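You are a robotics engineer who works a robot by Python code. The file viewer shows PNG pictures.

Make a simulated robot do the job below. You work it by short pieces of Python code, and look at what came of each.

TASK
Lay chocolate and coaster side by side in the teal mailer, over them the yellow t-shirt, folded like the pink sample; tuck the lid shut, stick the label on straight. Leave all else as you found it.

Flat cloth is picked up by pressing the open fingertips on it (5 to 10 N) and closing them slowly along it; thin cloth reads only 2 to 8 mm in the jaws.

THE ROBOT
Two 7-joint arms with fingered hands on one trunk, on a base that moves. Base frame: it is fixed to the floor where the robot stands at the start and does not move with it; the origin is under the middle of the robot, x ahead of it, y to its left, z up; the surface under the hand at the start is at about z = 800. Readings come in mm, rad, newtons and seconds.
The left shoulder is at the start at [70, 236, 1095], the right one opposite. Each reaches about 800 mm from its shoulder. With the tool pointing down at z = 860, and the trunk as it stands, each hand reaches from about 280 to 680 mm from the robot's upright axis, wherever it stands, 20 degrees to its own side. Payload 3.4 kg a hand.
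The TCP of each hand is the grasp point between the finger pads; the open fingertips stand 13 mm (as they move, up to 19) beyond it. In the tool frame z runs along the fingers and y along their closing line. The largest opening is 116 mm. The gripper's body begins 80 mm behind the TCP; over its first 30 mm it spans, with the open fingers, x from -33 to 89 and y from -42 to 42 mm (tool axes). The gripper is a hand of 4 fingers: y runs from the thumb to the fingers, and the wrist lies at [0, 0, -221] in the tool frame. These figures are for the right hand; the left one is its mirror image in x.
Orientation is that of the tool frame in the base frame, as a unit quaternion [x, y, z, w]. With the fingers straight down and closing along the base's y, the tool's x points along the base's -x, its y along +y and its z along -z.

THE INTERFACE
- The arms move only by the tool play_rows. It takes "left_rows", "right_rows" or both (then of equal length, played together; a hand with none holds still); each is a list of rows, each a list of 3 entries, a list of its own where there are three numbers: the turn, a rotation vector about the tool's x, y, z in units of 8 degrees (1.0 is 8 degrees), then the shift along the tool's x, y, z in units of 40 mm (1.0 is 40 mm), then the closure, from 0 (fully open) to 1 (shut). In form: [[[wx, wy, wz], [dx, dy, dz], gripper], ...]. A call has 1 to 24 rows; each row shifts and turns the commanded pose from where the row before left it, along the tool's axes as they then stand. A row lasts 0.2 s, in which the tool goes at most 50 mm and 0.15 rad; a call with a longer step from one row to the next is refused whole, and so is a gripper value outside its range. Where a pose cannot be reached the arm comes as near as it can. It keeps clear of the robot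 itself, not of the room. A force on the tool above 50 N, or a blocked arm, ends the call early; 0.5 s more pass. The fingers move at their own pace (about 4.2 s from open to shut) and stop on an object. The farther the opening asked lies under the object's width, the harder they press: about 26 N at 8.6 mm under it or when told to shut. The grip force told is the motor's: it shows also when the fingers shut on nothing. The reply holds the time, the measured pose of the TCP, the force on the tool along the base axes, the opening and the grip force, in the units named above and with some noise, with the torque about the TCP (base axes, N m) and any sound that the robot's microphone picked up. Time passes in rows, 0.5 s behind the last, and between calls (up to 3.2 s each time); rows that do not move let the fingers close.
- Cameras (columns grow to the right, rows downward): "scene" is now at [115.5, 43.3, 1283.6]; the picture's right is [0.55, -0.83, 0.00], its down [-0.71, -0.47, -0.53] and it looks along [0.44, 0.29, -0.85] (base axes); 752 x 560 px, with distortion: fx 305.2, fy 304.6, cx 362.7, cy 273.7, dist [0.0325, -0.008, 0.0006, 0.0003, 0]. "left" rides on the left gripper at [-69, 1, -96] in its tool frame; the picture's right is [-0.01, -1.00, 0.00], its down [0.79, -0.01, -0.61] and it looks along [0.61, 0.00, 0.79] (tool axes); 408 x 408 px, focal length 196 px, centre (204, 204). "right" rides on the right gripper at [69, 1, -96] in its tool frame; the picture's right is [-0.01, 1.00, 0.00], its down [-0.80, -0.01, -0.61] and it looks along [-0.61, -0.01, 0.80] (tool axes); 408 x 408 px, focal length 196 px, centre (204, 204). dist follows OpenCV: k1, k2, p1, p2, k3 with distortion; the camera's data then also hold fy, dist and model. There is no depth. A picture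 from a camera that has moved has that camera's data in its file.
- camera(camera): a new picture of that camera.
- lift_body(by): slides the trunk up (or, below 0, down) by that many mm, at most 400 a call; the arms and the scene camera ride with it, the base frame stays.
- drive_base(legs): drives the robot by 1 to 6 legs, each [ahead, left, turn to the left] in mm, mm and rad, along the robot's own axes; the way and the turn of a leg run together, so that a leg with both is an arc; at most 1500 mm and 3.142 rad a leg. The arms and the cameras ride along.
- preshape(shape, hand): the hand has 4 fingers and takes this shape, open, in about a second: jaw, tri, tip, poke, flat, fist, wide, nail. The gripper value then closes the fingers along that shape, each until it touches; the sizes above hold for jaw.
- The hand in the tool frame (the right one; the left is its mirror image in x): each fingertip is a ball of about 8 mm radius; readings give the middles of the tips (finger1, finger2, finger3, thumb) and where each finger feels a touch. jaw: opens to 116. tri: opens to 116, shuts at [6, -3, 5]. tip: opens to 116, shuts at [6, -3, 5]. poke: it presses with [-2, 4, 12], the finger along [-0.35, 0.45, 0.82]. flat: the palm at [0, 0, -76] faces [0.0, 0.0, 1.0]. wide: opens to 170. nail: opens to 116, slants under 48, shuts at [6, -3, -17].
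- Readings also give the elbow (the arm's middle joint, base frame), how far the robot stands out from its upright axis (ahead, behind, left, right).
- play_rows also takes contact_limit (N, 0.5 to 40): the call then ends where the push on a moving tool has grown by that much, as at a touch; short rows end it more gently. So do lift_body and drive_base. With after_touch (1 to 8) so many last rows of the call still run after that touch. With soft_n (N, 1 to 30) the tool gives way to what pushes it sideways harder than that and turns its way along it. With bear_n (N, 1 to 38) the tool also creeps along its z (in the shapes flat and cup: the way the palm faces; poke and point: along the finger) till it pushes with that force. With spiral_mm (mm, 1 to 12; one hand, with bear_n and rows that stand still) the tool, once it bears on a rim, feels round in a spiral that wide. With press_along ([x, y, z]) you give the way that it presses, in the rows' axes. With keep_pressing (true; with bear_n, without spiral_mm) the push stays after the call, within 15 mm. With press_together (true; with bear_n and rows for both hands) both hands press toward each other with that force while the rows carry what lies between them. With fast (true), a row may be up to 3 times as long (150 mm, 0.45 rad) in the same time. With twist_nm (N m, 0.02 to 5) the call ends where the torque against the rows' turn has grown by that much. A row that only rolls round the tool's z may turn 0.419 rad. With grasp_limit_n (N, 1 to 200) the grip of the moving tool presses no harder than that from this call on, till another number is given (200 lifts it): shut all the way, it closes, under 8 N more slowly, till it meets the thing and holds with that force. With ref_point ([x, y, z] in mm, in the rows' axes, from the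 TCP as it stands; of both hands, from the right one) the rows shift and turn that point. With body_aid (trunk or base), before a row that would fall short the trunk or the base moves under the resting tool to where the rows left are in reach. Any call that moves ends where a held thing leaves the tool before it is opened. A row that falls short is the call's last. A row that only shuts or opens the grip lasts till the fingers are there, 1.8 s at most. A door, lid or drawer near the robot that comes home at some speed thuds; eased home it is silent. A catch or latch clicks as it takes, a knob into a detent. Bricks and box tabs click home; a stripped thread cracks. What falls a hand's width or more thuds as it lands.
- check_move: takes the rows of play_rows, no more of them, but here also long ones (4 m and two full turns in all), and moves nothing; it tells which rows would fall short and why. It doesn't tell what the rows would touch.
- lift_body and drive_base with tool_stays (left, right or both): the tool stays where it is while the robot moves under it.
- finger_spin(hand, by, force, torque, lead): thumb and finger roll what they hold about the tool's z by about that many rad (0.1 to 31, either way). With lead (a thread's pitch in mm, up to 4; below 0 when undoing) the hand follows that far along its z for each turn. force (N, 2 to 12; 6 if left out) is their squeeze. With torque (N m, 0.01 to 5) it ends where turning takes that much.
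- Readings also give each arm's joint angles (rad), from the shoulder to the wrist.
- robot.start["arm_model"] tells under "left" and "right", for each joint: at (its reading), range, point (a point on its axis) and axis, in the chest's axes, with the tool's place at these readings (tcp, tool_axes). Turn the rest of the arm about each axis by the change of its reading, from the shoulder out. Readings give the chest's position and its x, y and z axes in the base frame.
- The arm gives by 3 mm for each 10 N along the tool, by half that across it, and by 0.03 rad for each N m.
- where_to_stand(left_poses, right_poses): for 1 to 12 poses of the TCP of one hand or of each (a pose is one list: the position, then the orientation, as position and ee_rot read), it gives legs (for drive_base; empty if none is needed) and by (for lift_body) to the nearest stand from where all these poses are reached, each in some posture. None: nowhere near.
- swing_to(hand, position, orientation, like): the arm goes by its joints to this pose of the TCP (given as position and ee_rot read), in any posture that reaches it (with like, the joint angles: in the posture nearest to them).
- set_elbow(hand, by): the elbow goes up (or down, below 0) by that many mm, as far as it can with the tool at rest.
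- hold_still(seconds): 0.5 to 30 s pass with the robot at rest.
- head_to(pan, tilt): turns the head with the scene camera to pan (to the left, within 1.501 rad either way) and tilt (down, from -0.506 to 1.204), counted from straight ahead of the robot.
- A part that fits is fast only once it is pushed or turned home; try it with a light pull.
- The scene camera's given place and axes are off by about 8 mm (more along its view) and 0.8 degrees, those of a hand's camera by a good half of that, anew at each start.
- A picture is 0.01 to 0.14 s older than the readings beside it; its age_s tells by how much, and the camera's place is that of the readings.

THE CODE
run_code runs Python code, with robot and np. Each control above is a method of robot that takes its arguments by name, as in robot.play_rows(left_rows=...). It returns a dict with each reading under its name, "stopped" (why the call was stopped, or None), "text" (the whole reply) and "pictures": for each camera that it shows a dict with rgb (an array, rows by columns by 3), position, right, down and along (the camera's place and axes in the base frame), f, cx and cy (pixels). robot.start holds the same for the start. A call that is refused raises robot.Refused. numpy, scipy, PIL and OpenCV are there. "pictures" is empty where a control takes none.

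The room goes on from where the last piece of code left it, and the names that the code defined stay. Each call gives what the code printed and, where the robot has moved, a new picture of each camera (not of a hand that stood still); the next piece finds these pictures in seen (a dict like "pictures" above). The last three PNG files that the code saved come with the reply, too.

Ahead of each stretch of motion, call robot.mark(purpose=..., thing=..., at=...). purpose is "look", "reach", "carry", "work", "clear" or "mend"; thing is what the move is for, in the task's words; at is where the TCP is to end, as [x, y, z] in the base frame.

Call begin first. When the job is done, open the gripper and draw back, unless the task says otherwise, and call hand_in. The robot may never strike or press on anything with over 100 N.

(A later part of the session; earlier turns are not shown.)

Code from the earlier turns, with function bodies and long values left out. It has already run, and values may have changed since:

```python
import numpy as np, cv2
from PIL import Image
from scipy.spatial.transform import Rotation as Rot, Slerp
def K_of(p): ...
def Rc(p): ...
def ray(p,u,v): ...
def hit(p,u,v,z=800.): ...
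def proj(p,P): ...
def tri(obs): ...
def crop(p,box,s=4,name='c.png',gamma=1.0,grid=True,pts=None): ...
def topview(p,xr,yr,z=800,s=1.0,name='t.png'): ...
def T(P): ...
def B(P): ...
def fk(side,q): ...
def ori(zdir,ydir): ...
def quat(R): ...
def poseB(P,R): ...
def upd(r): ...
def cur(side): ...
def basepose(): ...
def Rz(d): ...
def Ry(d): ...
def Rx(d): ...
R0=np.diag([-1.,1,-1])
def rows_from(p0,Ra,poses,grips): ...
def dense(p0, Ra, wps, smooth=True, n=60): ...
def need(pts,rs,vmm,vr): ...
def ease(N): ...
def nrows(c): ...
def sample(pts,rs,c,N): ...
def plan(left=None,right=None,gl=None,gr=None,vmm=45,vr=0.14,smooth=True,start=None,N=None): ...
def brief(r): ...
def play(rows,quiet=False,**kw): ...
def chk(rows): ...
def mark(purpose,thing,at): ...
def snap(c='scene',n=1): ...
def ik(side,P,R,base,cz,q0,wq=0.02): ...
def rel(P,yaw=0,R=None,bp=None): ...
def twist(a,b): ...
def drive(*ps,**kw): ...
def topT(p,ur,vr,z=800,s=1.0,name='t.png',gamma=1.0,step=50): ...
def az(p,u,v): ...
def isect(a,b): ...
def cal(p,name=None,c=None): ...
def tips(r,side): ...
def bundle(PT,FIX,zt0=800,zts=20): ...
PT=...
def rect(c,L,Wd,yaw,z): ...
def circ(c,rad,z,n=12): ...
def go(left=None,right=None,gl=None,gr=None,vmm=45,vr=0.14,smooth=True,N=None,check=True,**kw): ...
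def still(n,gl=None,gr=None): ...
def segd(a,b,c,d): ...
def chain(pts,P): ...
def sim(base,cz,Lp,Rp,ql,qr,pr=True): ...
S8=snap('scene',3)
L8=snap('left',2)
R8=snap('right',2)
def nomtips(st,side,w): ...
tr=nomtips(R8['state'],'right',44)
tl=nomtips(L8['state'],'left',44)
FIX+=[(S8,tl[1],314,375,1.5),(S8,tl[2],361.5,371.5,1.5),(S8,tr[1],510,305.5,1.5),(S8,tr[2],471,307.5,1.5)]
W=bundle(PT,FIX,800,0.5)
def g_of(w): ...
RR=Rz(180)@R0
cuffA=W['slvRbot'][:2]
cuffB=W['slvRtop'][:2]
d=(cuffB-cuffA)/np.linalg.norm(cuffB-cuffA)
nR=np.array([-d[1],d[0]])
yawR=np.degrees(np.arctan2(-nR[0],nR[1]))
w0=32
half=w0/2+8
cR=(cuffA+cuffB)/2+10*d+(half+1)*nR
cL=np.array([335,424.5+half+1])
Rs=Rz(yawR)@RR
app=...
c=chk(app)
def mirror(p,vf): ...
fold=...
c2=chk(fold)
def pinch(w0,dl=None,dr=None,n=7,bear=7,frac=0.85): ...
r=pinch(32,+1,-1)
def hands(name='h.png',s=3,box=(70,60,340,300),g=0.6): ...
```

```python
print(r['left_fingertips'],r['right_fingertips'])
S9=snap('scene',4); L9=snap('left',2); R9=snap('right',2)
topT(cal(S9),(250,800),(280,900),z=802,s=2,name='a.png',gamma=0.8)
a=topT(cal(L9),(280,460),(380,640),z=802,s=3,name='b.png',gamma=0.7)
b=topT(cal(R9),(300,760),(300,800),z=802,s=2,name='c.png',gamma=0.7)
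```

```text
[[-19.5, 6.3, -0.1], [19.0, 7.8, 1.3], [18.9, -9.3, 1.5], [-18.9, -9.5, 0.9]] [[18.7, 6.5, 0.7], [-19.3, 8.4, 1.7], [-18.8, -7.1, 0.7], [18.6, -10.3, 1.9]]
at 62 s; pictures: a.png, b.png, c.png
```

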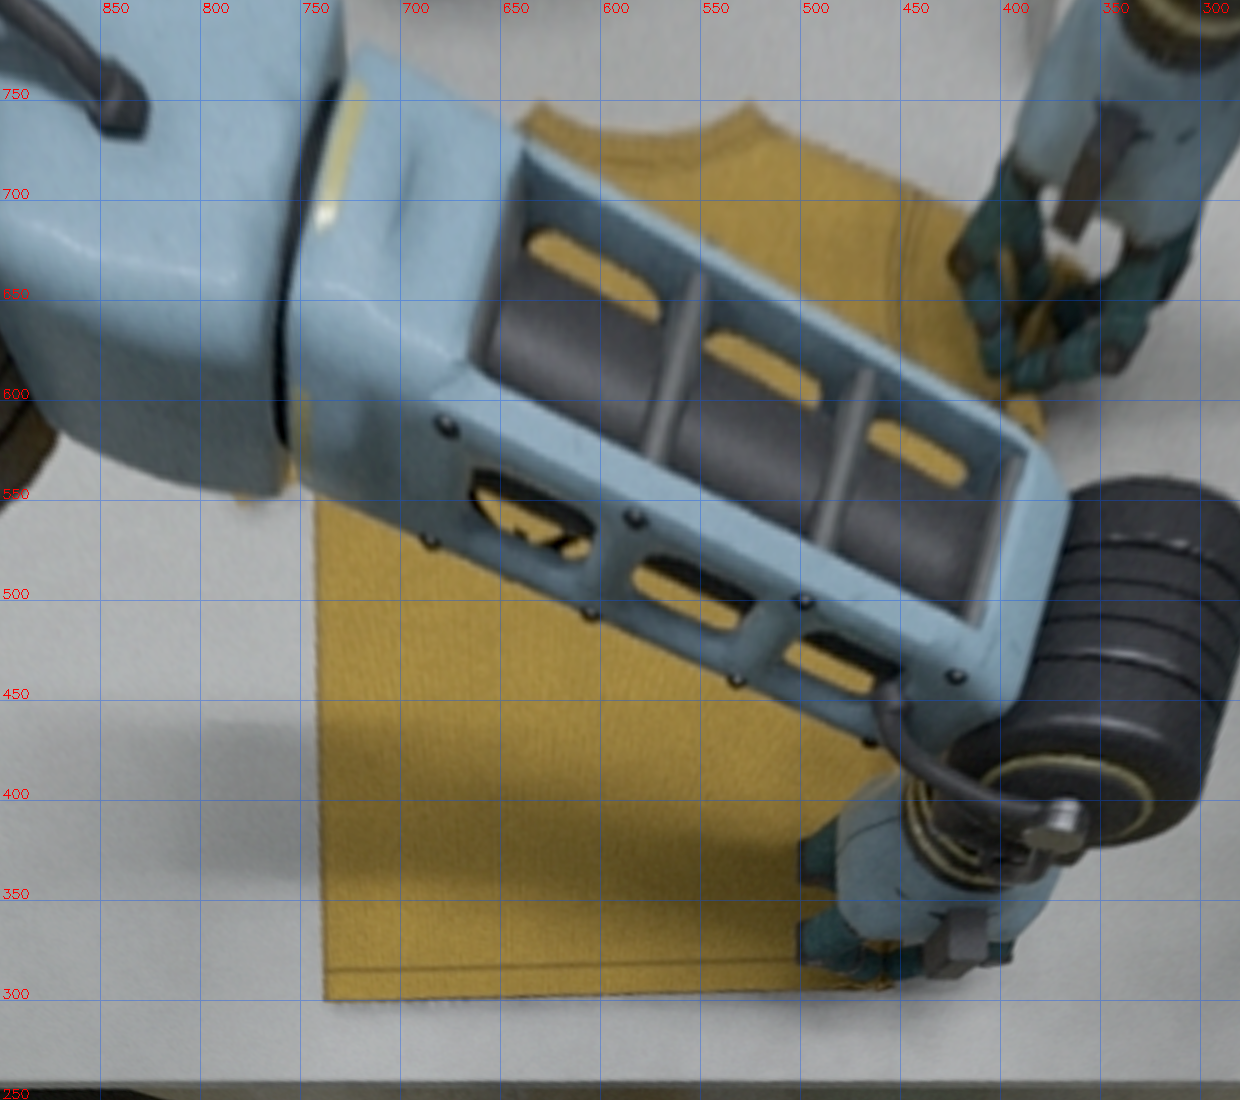

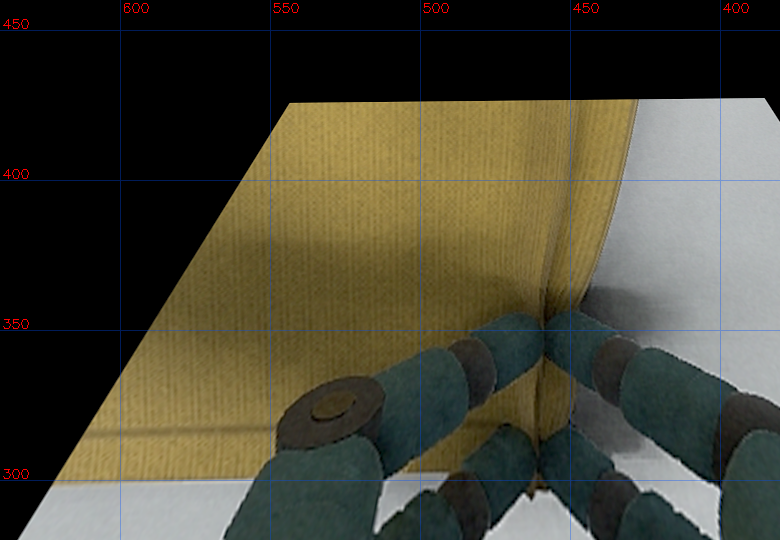

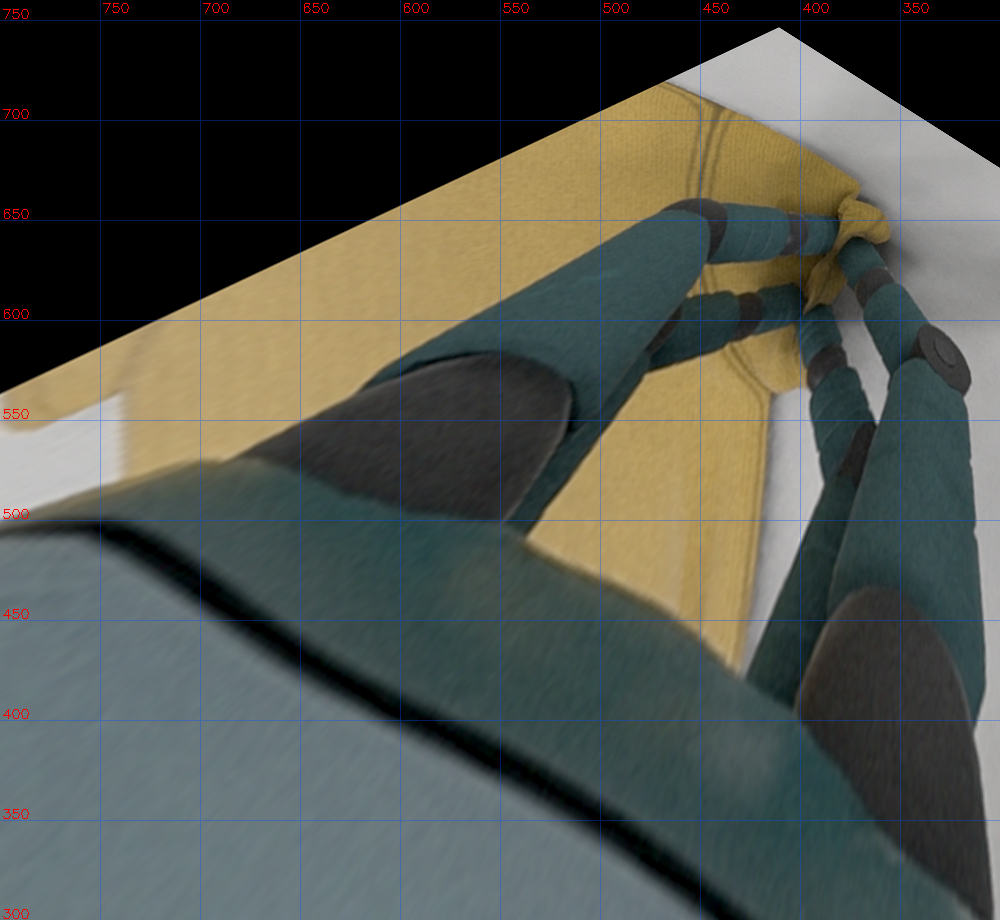

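```python
mark("work","yellow t-shirt",[625,590,830])
pl,Rl=cur('left'); pr,Rr=cur('right')
r=go(left=[([pl[0],pl[1]+4,828],R0),([pl[0],485,838],R0)],
     right=[([pr[0],pr[1]+12,845],Rr),([pr[0],440,885],Rz(-16)@RR),([pr[0],492,900],Rz(0)@RR)],vmm=22,vr=0.1)
hands()
```

```text
10 rows: every row is in reach
left fingertips at the last pose, as now bent (base frame): [[165.0, 584.0, 835.0], [129.0, 573.0, 834.0], [134.0, 557.0, 834.0], [170.0, 569.0, 834.0]]
right fingertips at the last pose, as now bent (base frame): [[441.0, 676.0, 895.0], [405.0, 662.0, 895.0], [400.0, 677.0, 895.0], [435.0, 692.0, 894.0]]
t 64.3 stopped None base [ 47.82 604.53  -0.01] chest z 1096.1
  left [334.5  485.75 835.2 ] z [ 0.  0. -1.] y [-0.  1.  0.] F [ 0.44  0.05 -0.1 ] w 14.3 gf 25.7 q [1.726, -0.106, -1.787, 1.77, -1.464, 1.316, 0.291] elb [ 387.  777. 1132.]
  right [626.14 492.07 896.8 ] z [-0.01  0.   -1.  ] y [-0. -1. -0.] F [-0.32 -0.31 -0.4 ] w 13.6 gf 25.7 q [1.639, 0.311, -1.607, 1.082, -1.506, 1.588, -0.812] elb [ 383.  306. 1113.]
   > left joints allow a turn about the tool's z of: [3.142, -2.793]
   > right joints allow a turn about the tool's z of: [3.84, -2.094]
at 65 s; pictures: scene, right, left, h.png
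```

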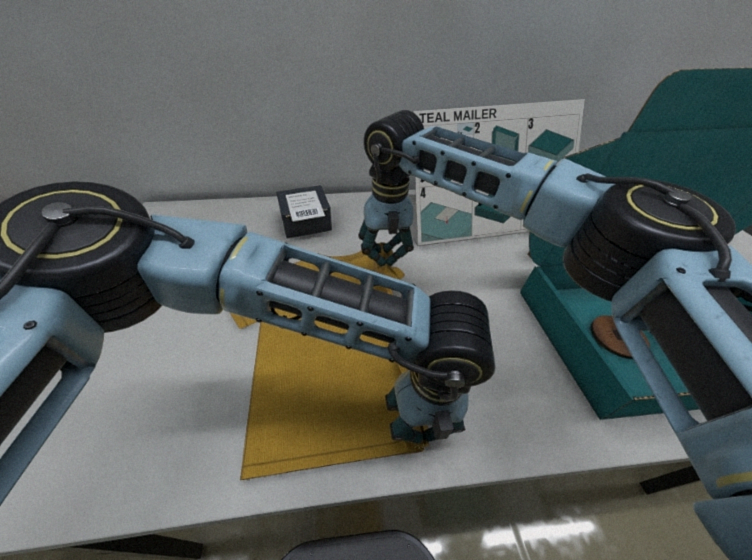

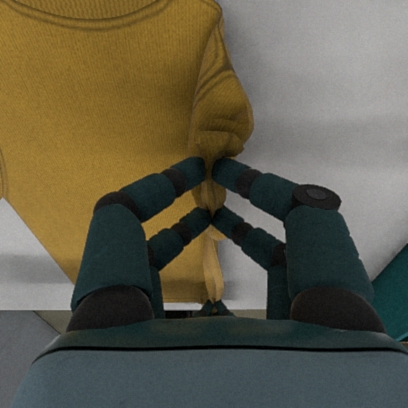

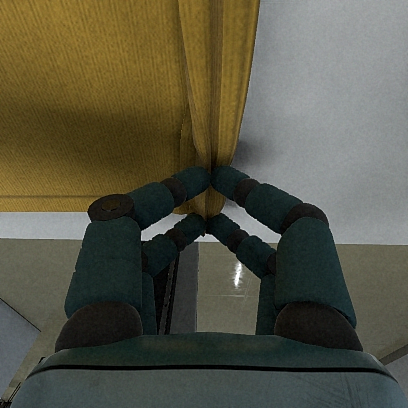

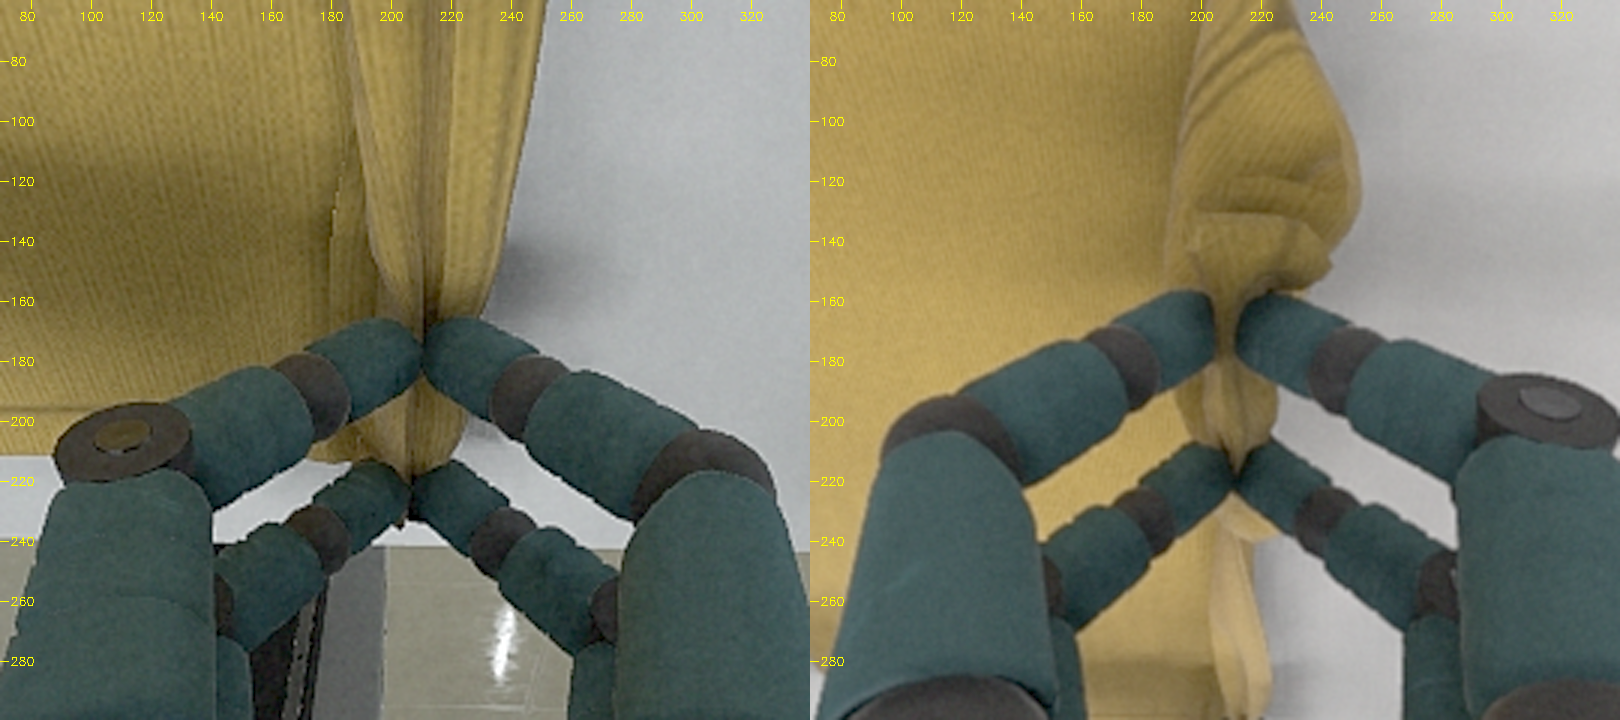

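```python
r=go(left=[([335,505,834],R0),([335,518,824],R0)],
     right=[([625,545,880],Rz(12)@RR),([625,585,835],Rz(25)@RR)],vmm=22,vr=0.1)
S10=snap('scene',3); L10=snap('left',2); R10=snap('right',2)
a=topT(cal(L10),(270,470),(400,640),z=804,s=3,name='b.png',gamma=0.7)
b=topT(cal(R10),(280,780),(380,820),z=804,s=2,name='c.png',gamma=0.7)
topT(cal(S10),(250,800),(380,900),z=802,s=2,name='a.png',gamma=0.8);
```

```text
7 rows: every row is in reach
left fingertips at the last pose, as now bent (base frame): [[154.0, 614.0, 823.0], [118.0, 602.0, 823.0], [124.0, 587.0, 823.0], [160.0, 599.0, 822.0]]
right fingertips at the last pose, as now bent (base frame): [[406.0, 771.0, 833.0], [379.0, 744.0, 832.0], [369.0, 755.0, 832.0], [394.0, 783.0, 832.0]]
t 67.2 stopped None base [ 47.82 604.53  -0.01] chest z 1096.1
  left [335.3  518.75 824.3 ] z [ 0.  0. -1.] y [-0.  1.  0.] F [-0.26 -0.44  0.2 ] w 14.3 gf 25.8 q [1.724, -0.002, -1.826, 1.89, -1.503, 1.283, 0.309] elb [ 392.  806. 1131.]
  right [625.38 585.   834.1 ] z [ 0. -0. -1.] y [ 0.43 -0.9   0.  ] F [-0.46 -0.68  0.4 ] w 13.6 gf 26.1 q [1.527, 0.0, -1.644, 0.806, -1.559, 1.485, -1.215] elb [ 389.  390. 1082.]
   > left joints allow a turn about the tool's z of: [3.142, -2.967]
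   > right joints allow a turn about the tool's z of: [4.189, -1.745]
at 67 s; pictures: scene, right, left, b.png, c.png, a.png
```

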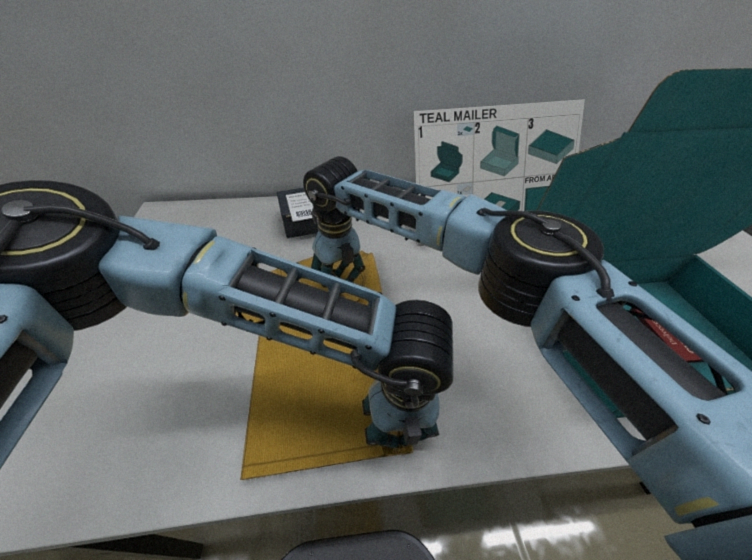

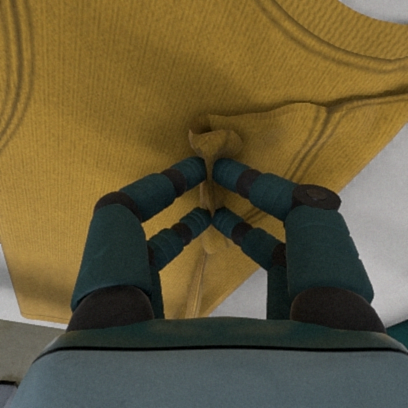

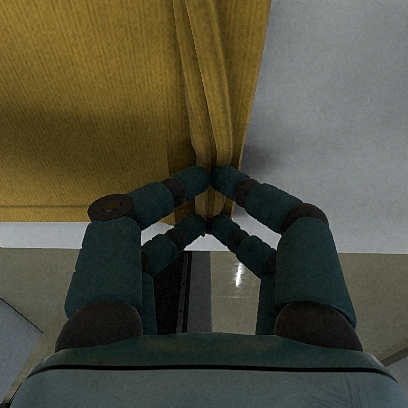

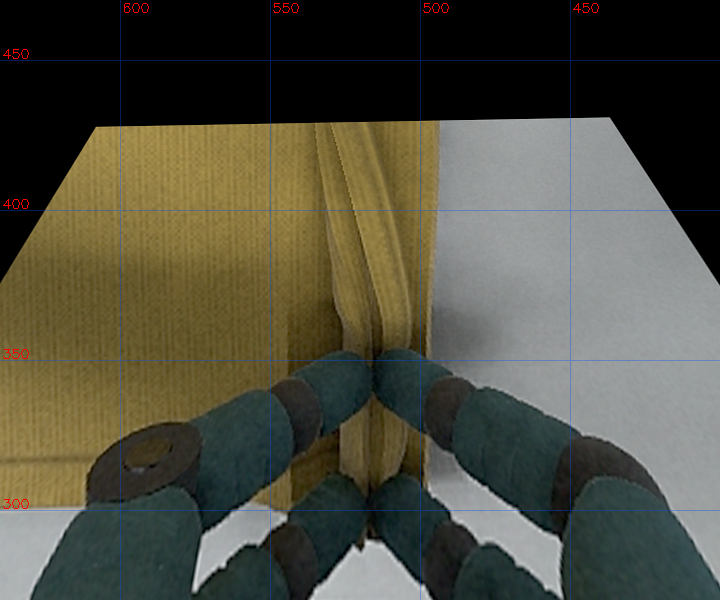

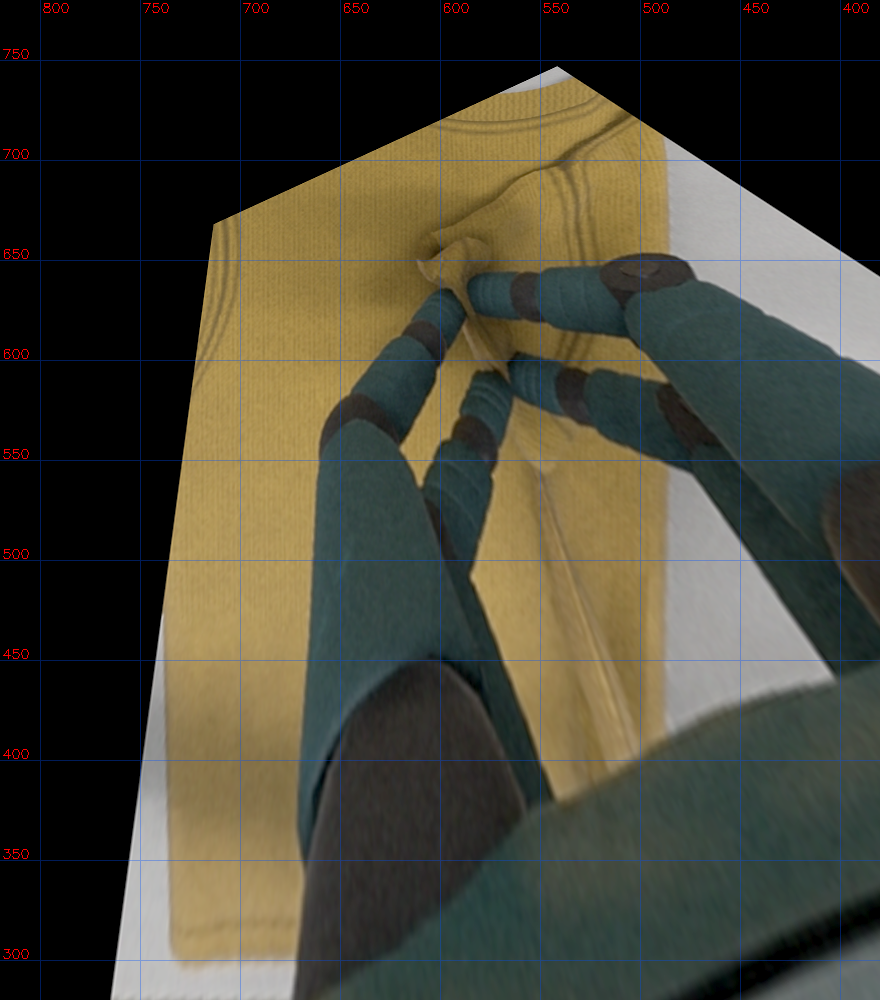

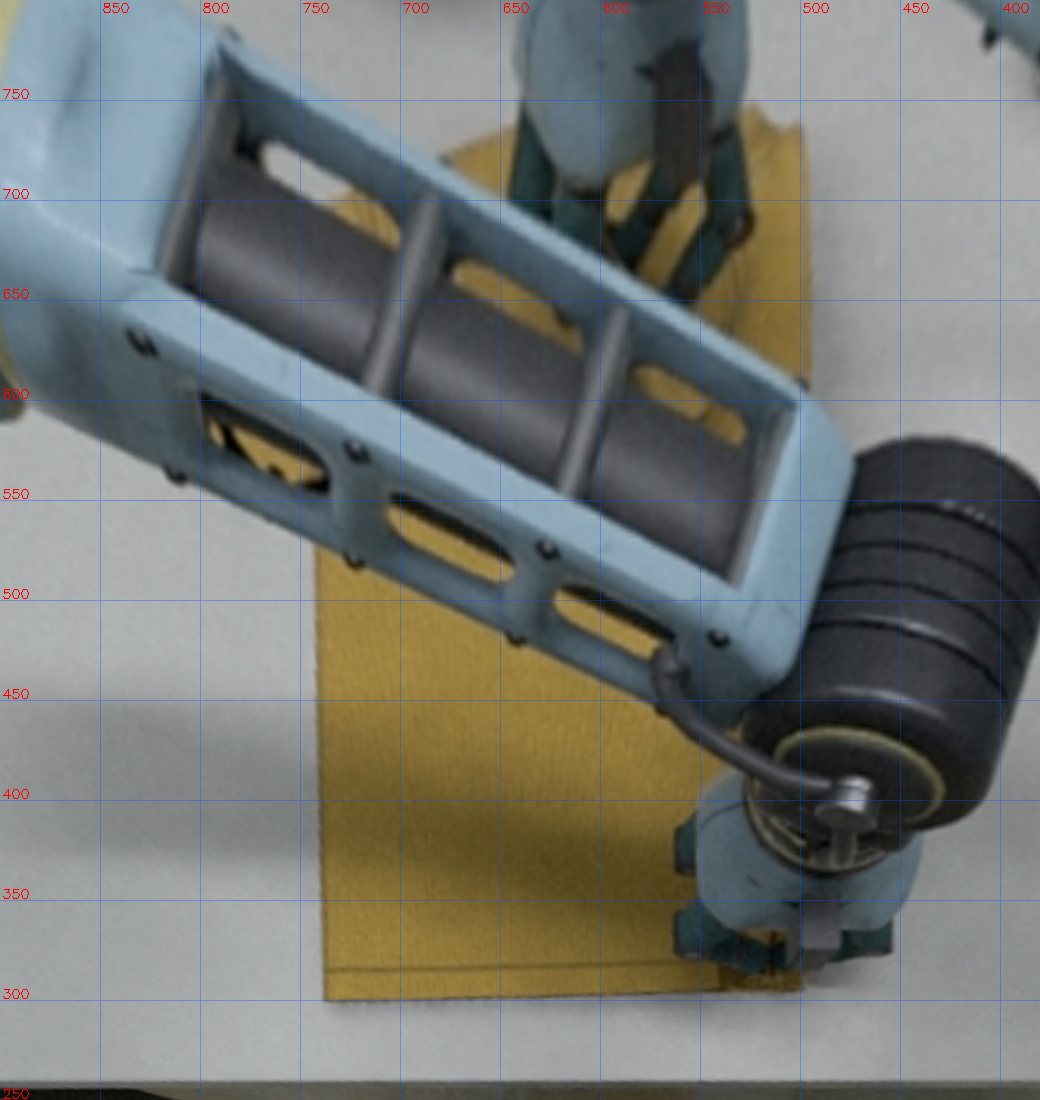

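```python
crop(snap('left',5),(130,0,290,250),6,'a.png',0.6)
crop(snap('scene',5),(340,380,450,480),10,'b.png',0.55)
crop(snap('right',5),(150,60,408,330),4,'c.png',0.6)
```

```text
at 67 s; pictures: a.png, b.png, c.png
```

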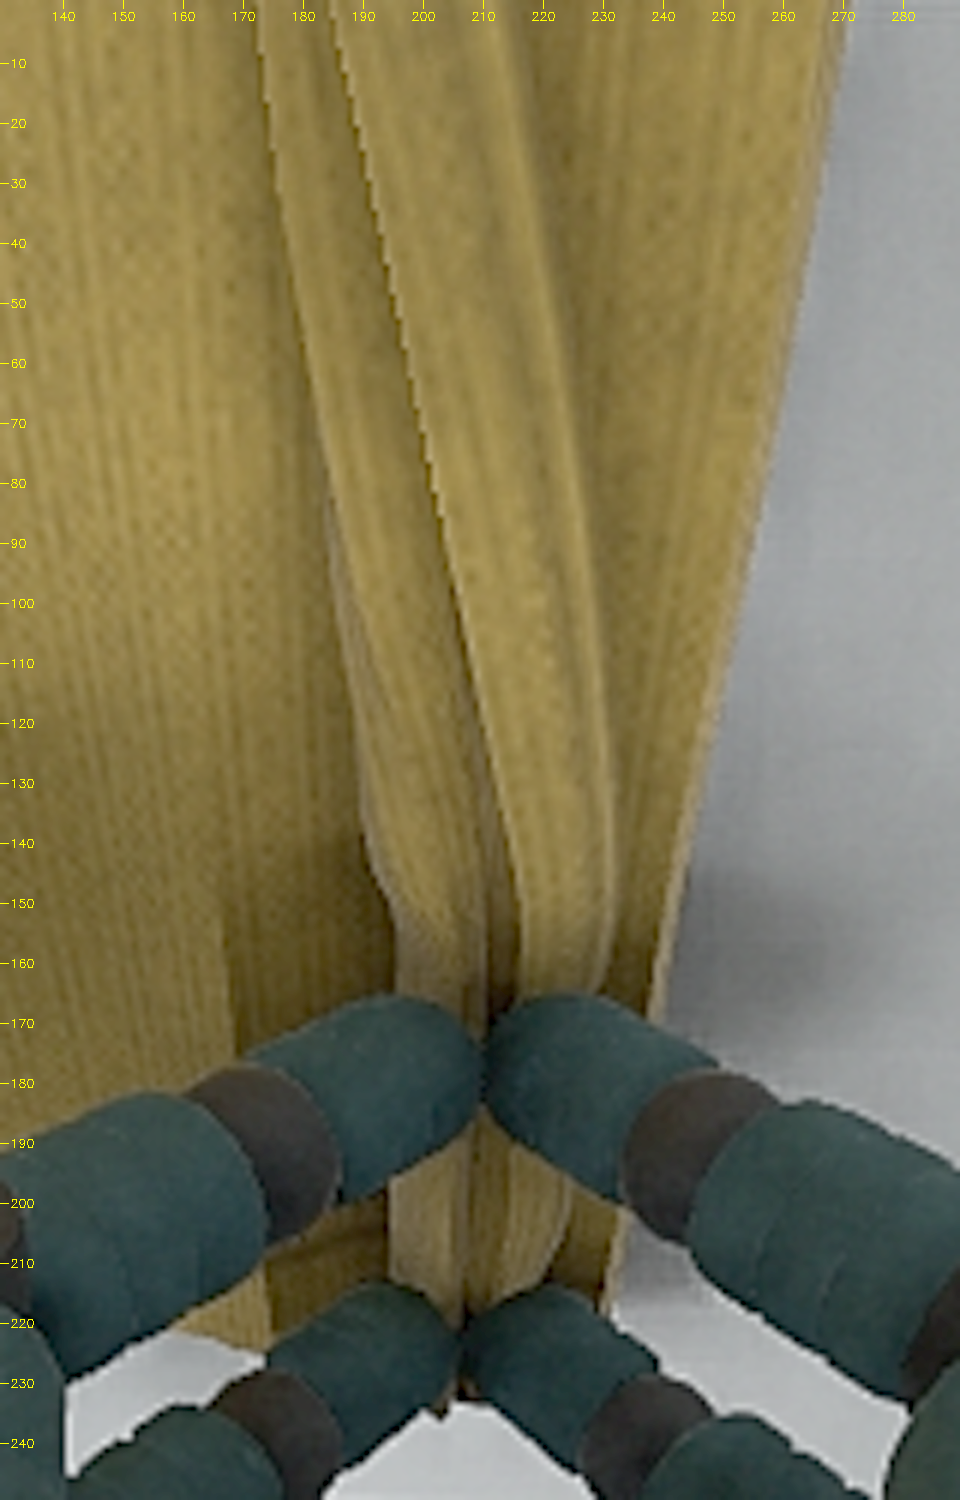

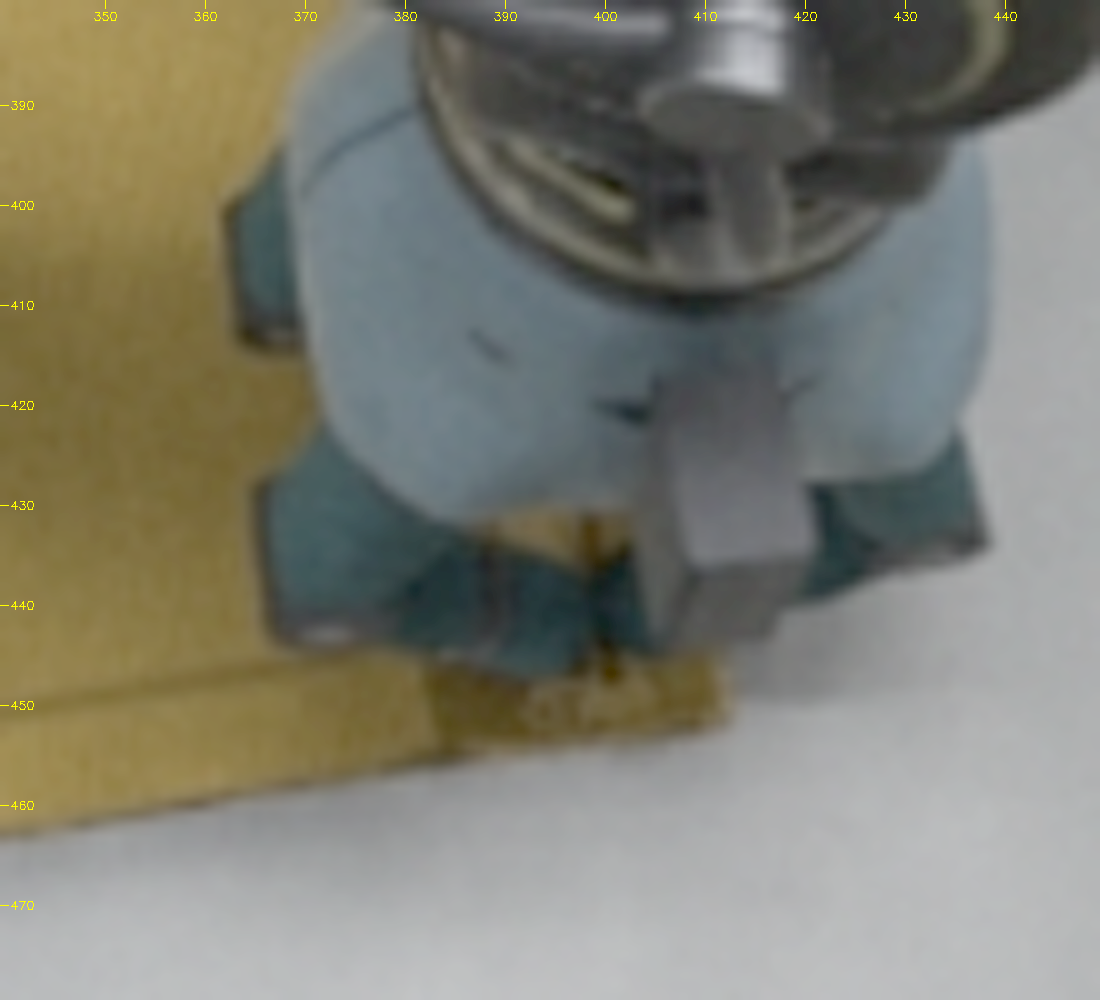

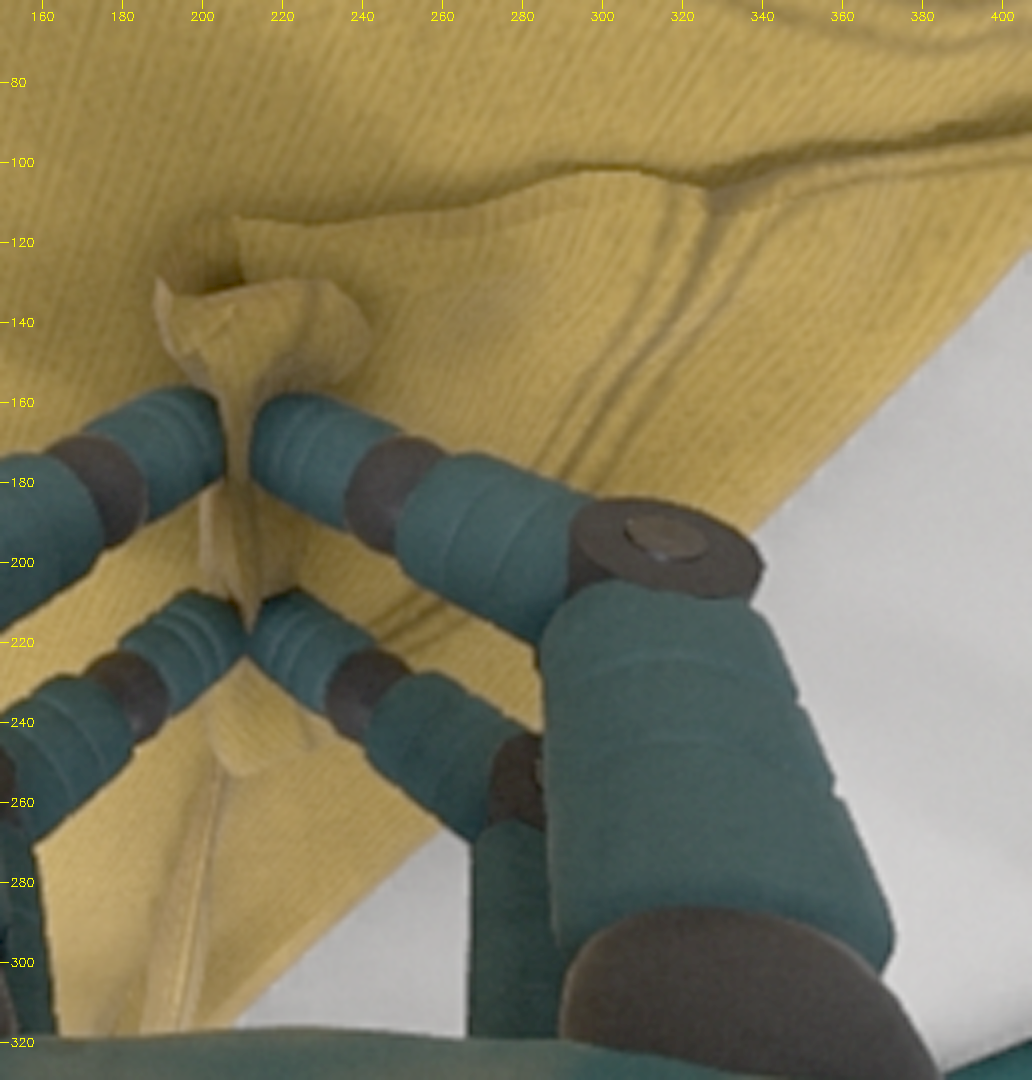

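```python
r=go(left=[([335,510,821],R0)],right=[([625,586,821],Rz(30)@RR)],vmm=8,vr=0.05,quiet=True,check=False)
mark("clear","yellow t-shirt",[620,598,822])
r=go(left=[([335,523,822],R0)],right=[(np.array([625,586,822])+13*np.array([-0.5,0.87,0]),Rz(30)@RR)],gl=[g_of(6),g_of(30)],gr=[g_of(6),g_of(30)],N=6,check=False)
hands(box=(90,0,330,300))
```

```text
t 70.8 stopped None base [ 47.82 604.53  -0.01] chest z 1096.1
  left [335.13 522.96 821.8 ] z [-0.  0. -1.] y [0. 1. 0.] F [-0.34 -0.94 -0.5 ] w 30.5 gf 0.0 q [1.723, 0.01, -1.831, 1.904, -1.51, 1.279, 0.302] elb [ 393.  810. 1130.]
  right [618.67 597.86 821.3 ] z [ 0.  0. -1.] y [ 0.5  -0.87 -0.  ] F [ 0.24 -0.51  0.3 ] w 30.2 gf 0.1 q [1.503, -0.021, -1.651, 0.808, -1.566, 1.461, -1.274] elb [ 388.  395. 1076.]
   > left joints allow a turn about the tool's z of: [3.316, -2.967]
   > right joints allow a turn about the tool's z of: [4.189, -1.571]
at 72 s; pictures: scene, right, left, h.png
```

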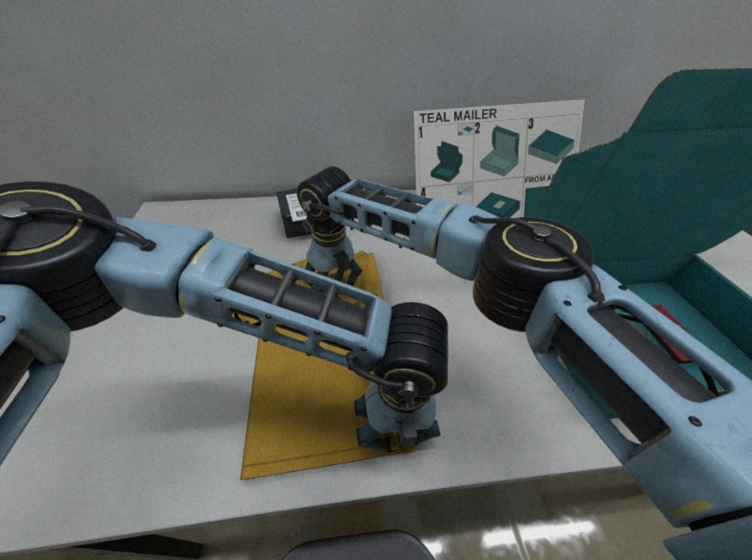

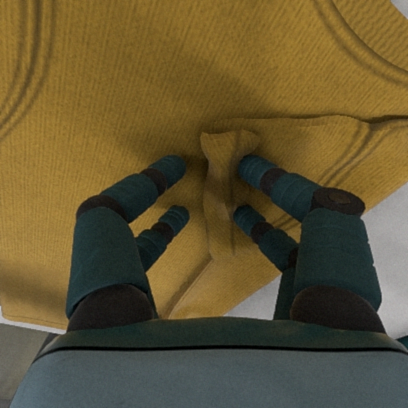

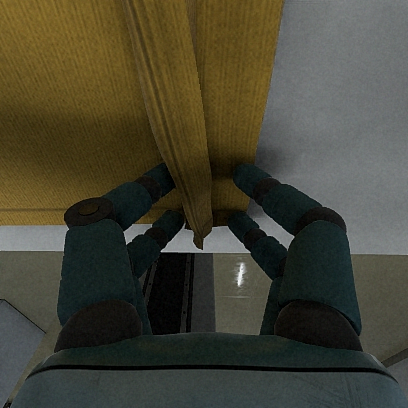

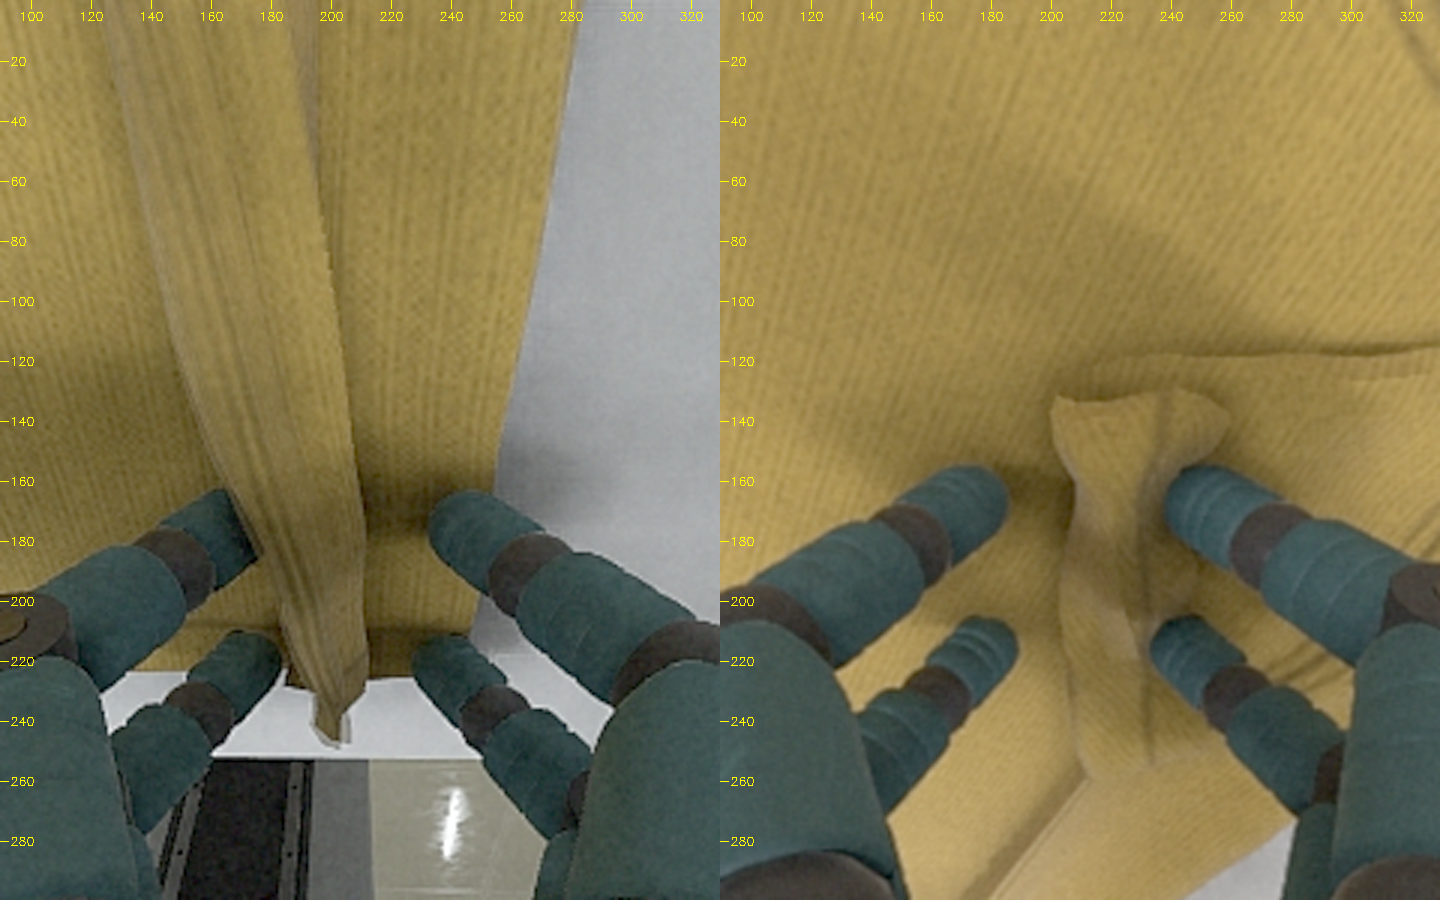

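```python
mark("work","yellow t-shirt",[597,637,830])
n2=np.array([-0.45,0.89,0]); pr,Rr=cur('right')
r=go(left=[([335,540,824],R0),([335,565,828],R0)],right=[(pr+10*n2+[0,0,-1],Rr),(pr+28*n2+[0,0,1],Rr),(pr+46*n2+[0,0,8],Rr)],vmm=9)
hands(box=(90,0,360,300))
```

```text
7 rows: every row is in reach
left fingertips at the last pose, as now bent (base frame): [[132.0, 673.0, 823.0], [96.0, 660.0, 823.0], [112.0, 617.0, 823.0], [148.0, 630.0, 823.0]]
right fingertips at the last pose, as now bent (base frame): [[374.0, 804.0, 824.0], [349.0, 775.0, 825.0], [314.0, 804.0, 824.0], [339.0, 833.0, 824.0]]
t 73.5 stopped None base [ 47.82 604.53  -0.01] chest z 1096.1
  left [334.87 564.76 828.3 ] z [ 0.01 -0.   -1.  ] y [-0.  1. -0.] F [ 0.46 -0.49 -0.4 ] w 30.1 gf 0.0 q [1.756, 0.159, -1.845, 2.063, -1.531, 1.272, 0.319] elb [ 392.  850. 1139.]
  right [597.93 638.36 828.8 ] z [ 0.  0. -1.] y [ 0.5  -0.87 -0.  ] F [-0.02 -0.63  0.  ] w 30.4 gf 0.0 q [1.515, -0.098, -1.646, 0.817, -1.564, 1.475, -1.189] elb [ 385.  417. 1079.]
   > left joints allow a turn about the tool's z of: [3.316, -2.618]
   > right joints allow a turn about the tool's z of: [4.189, -1.745]
at 73 s; pictures: scene, right, left, h.png
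```

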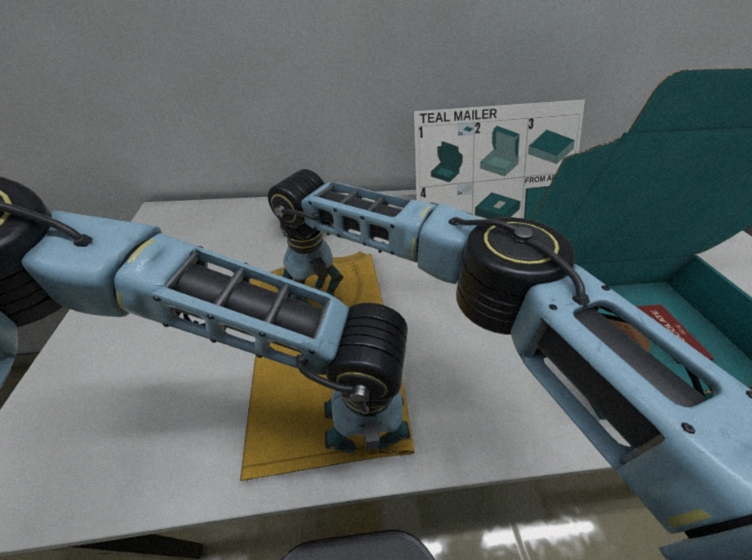

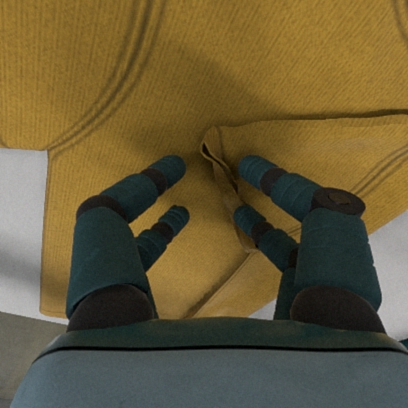

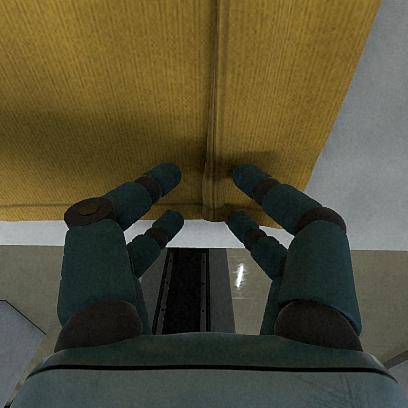

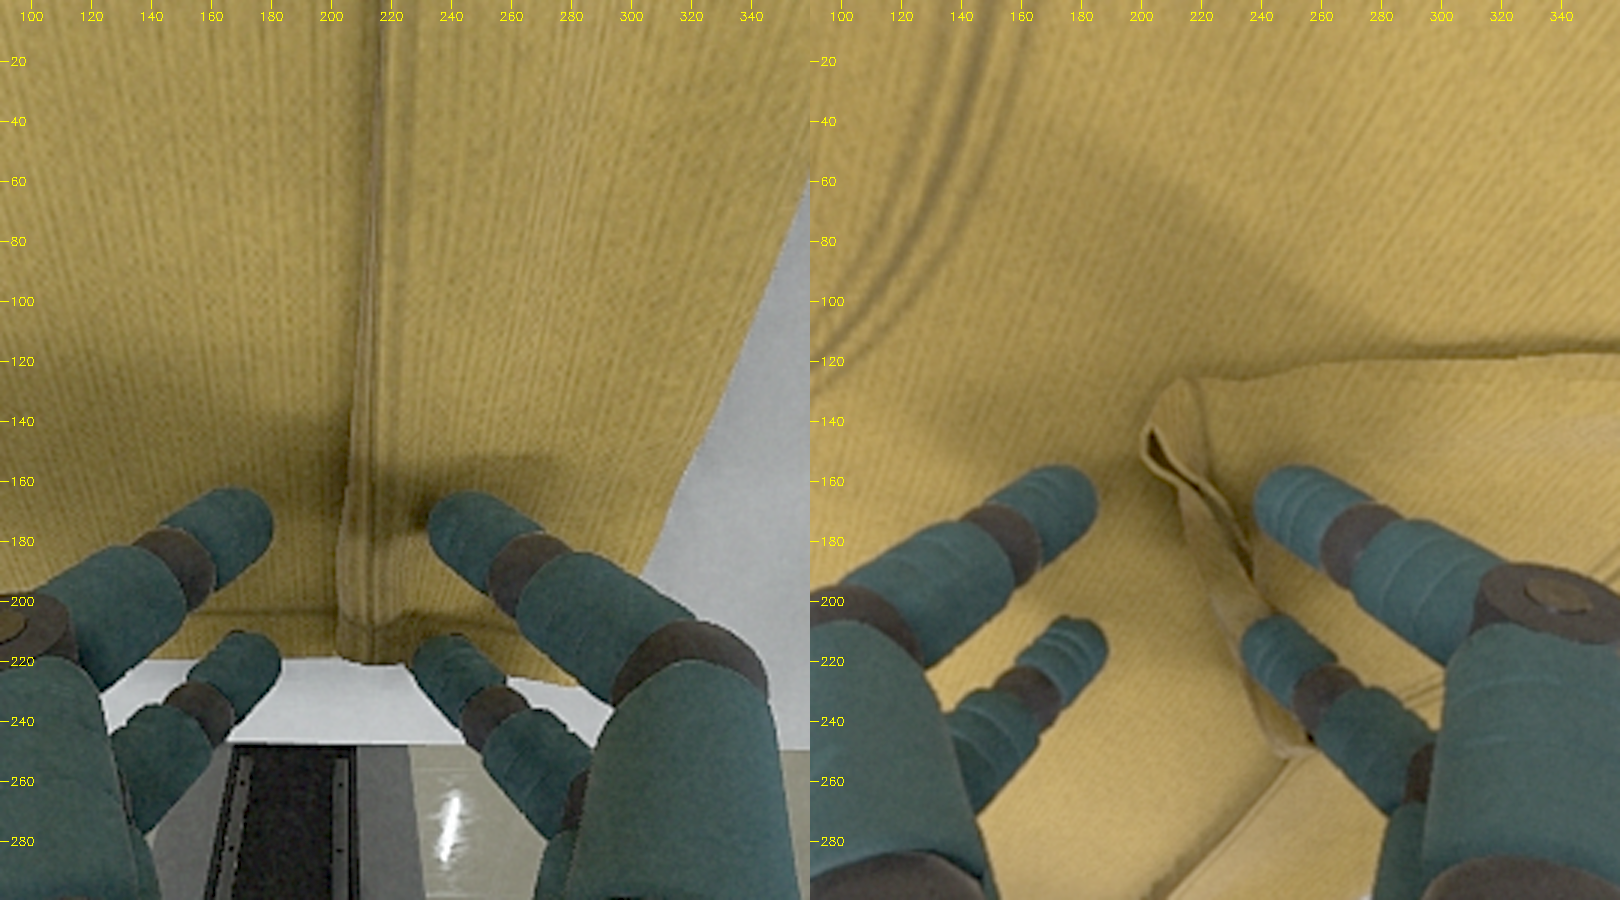

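```python
mark("clear","yellow t-shirt",[480,600,900])
pr,Rr=cur('right')
r=go(right=[(pr+np.array([-14,16,-1]),Rr),(pr+np.array([-26,28,10]),Rr)],left=[([335,575,850],R0),([337,600,870],R0)],vmm=14,quiet=True)
mark("reach","yellow t-shirt",[600,790,815])
r=go(right=[([560,655,890],Rz(20)@RR),([440,520,915],RR)],left=[([370,780,900],R0),([520,850,915],Rz(25)@R0)],vmm=45)
S11=snap('scene',4); L11=snap('left',2); R11=snap('right',2)
topT(cal(S11),(250,800),(380,900),z=803,s=2,name='a.png',gamma=0.8);
```

```text
5 rows: every row is in reach
left fingertips at the last pose, as now bent (base frame): [[122.0, 707.0, 865.0], [86.0, 694.0, 865.0], [102.0, 651.0, 865.0], [137.0, 664.0, 865.0]]
right fingertips at the last pose, as now bent (base frame): [[340.0, 821.0, 835.0], [315.0, 792.0, 835.0], [280.0, 822.0, 834.0], [305.0, 851.0, 834.0]]
10 rows: every row is in reach
left fingertips at the last pose, as now bent (base frame): [[197.0, 1005.0, 910.0], [170.0, 978.0, 910.0], [202.0, 946.0, 910.0], [229.0, 973.0, 910.0]]
right fingertips at the last pose, as now bent (base frame): [[262.0, 623.0, 911.0], [227.0, 611.0, 911.0], [211.0, 654.0, 910.0], [247.0, 667.0, 910.0]]
t 78.2 stopped None base [ 47.82 604.53  -0.01] chest z 1096.7
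  left [520.63 849.58 914.6 ] z [-0. -0. -1.] y [-0.42  0.91  0.  ] F [-0.26 -0.12 -0.6 ] w 30.0 gf 0.1 q [1.913, 0.997, -1.862, 1.827, -1.395, 1.522, -0.326] elb [ 288. 1050. 1147.]
  right [439.82 520.09 915.7 ] z [ 0.  0. -1.] y [-0. -1.  0.] F [ 0.29  0.21 -0.2 ] w 30.4 gf 0.0 q [1.693, 0.618, -1.564, 2.009, -1.45, 1.599, -0.188] elb [ 351.  227. 1126.]
   > left joints allow a turn about the tool's z of: [2.618, -3.316]
   > right joints allow a turn about the tool's z of: [3.142, -2.793]
at 78 s; pictures: scene, right, left, a.png
```

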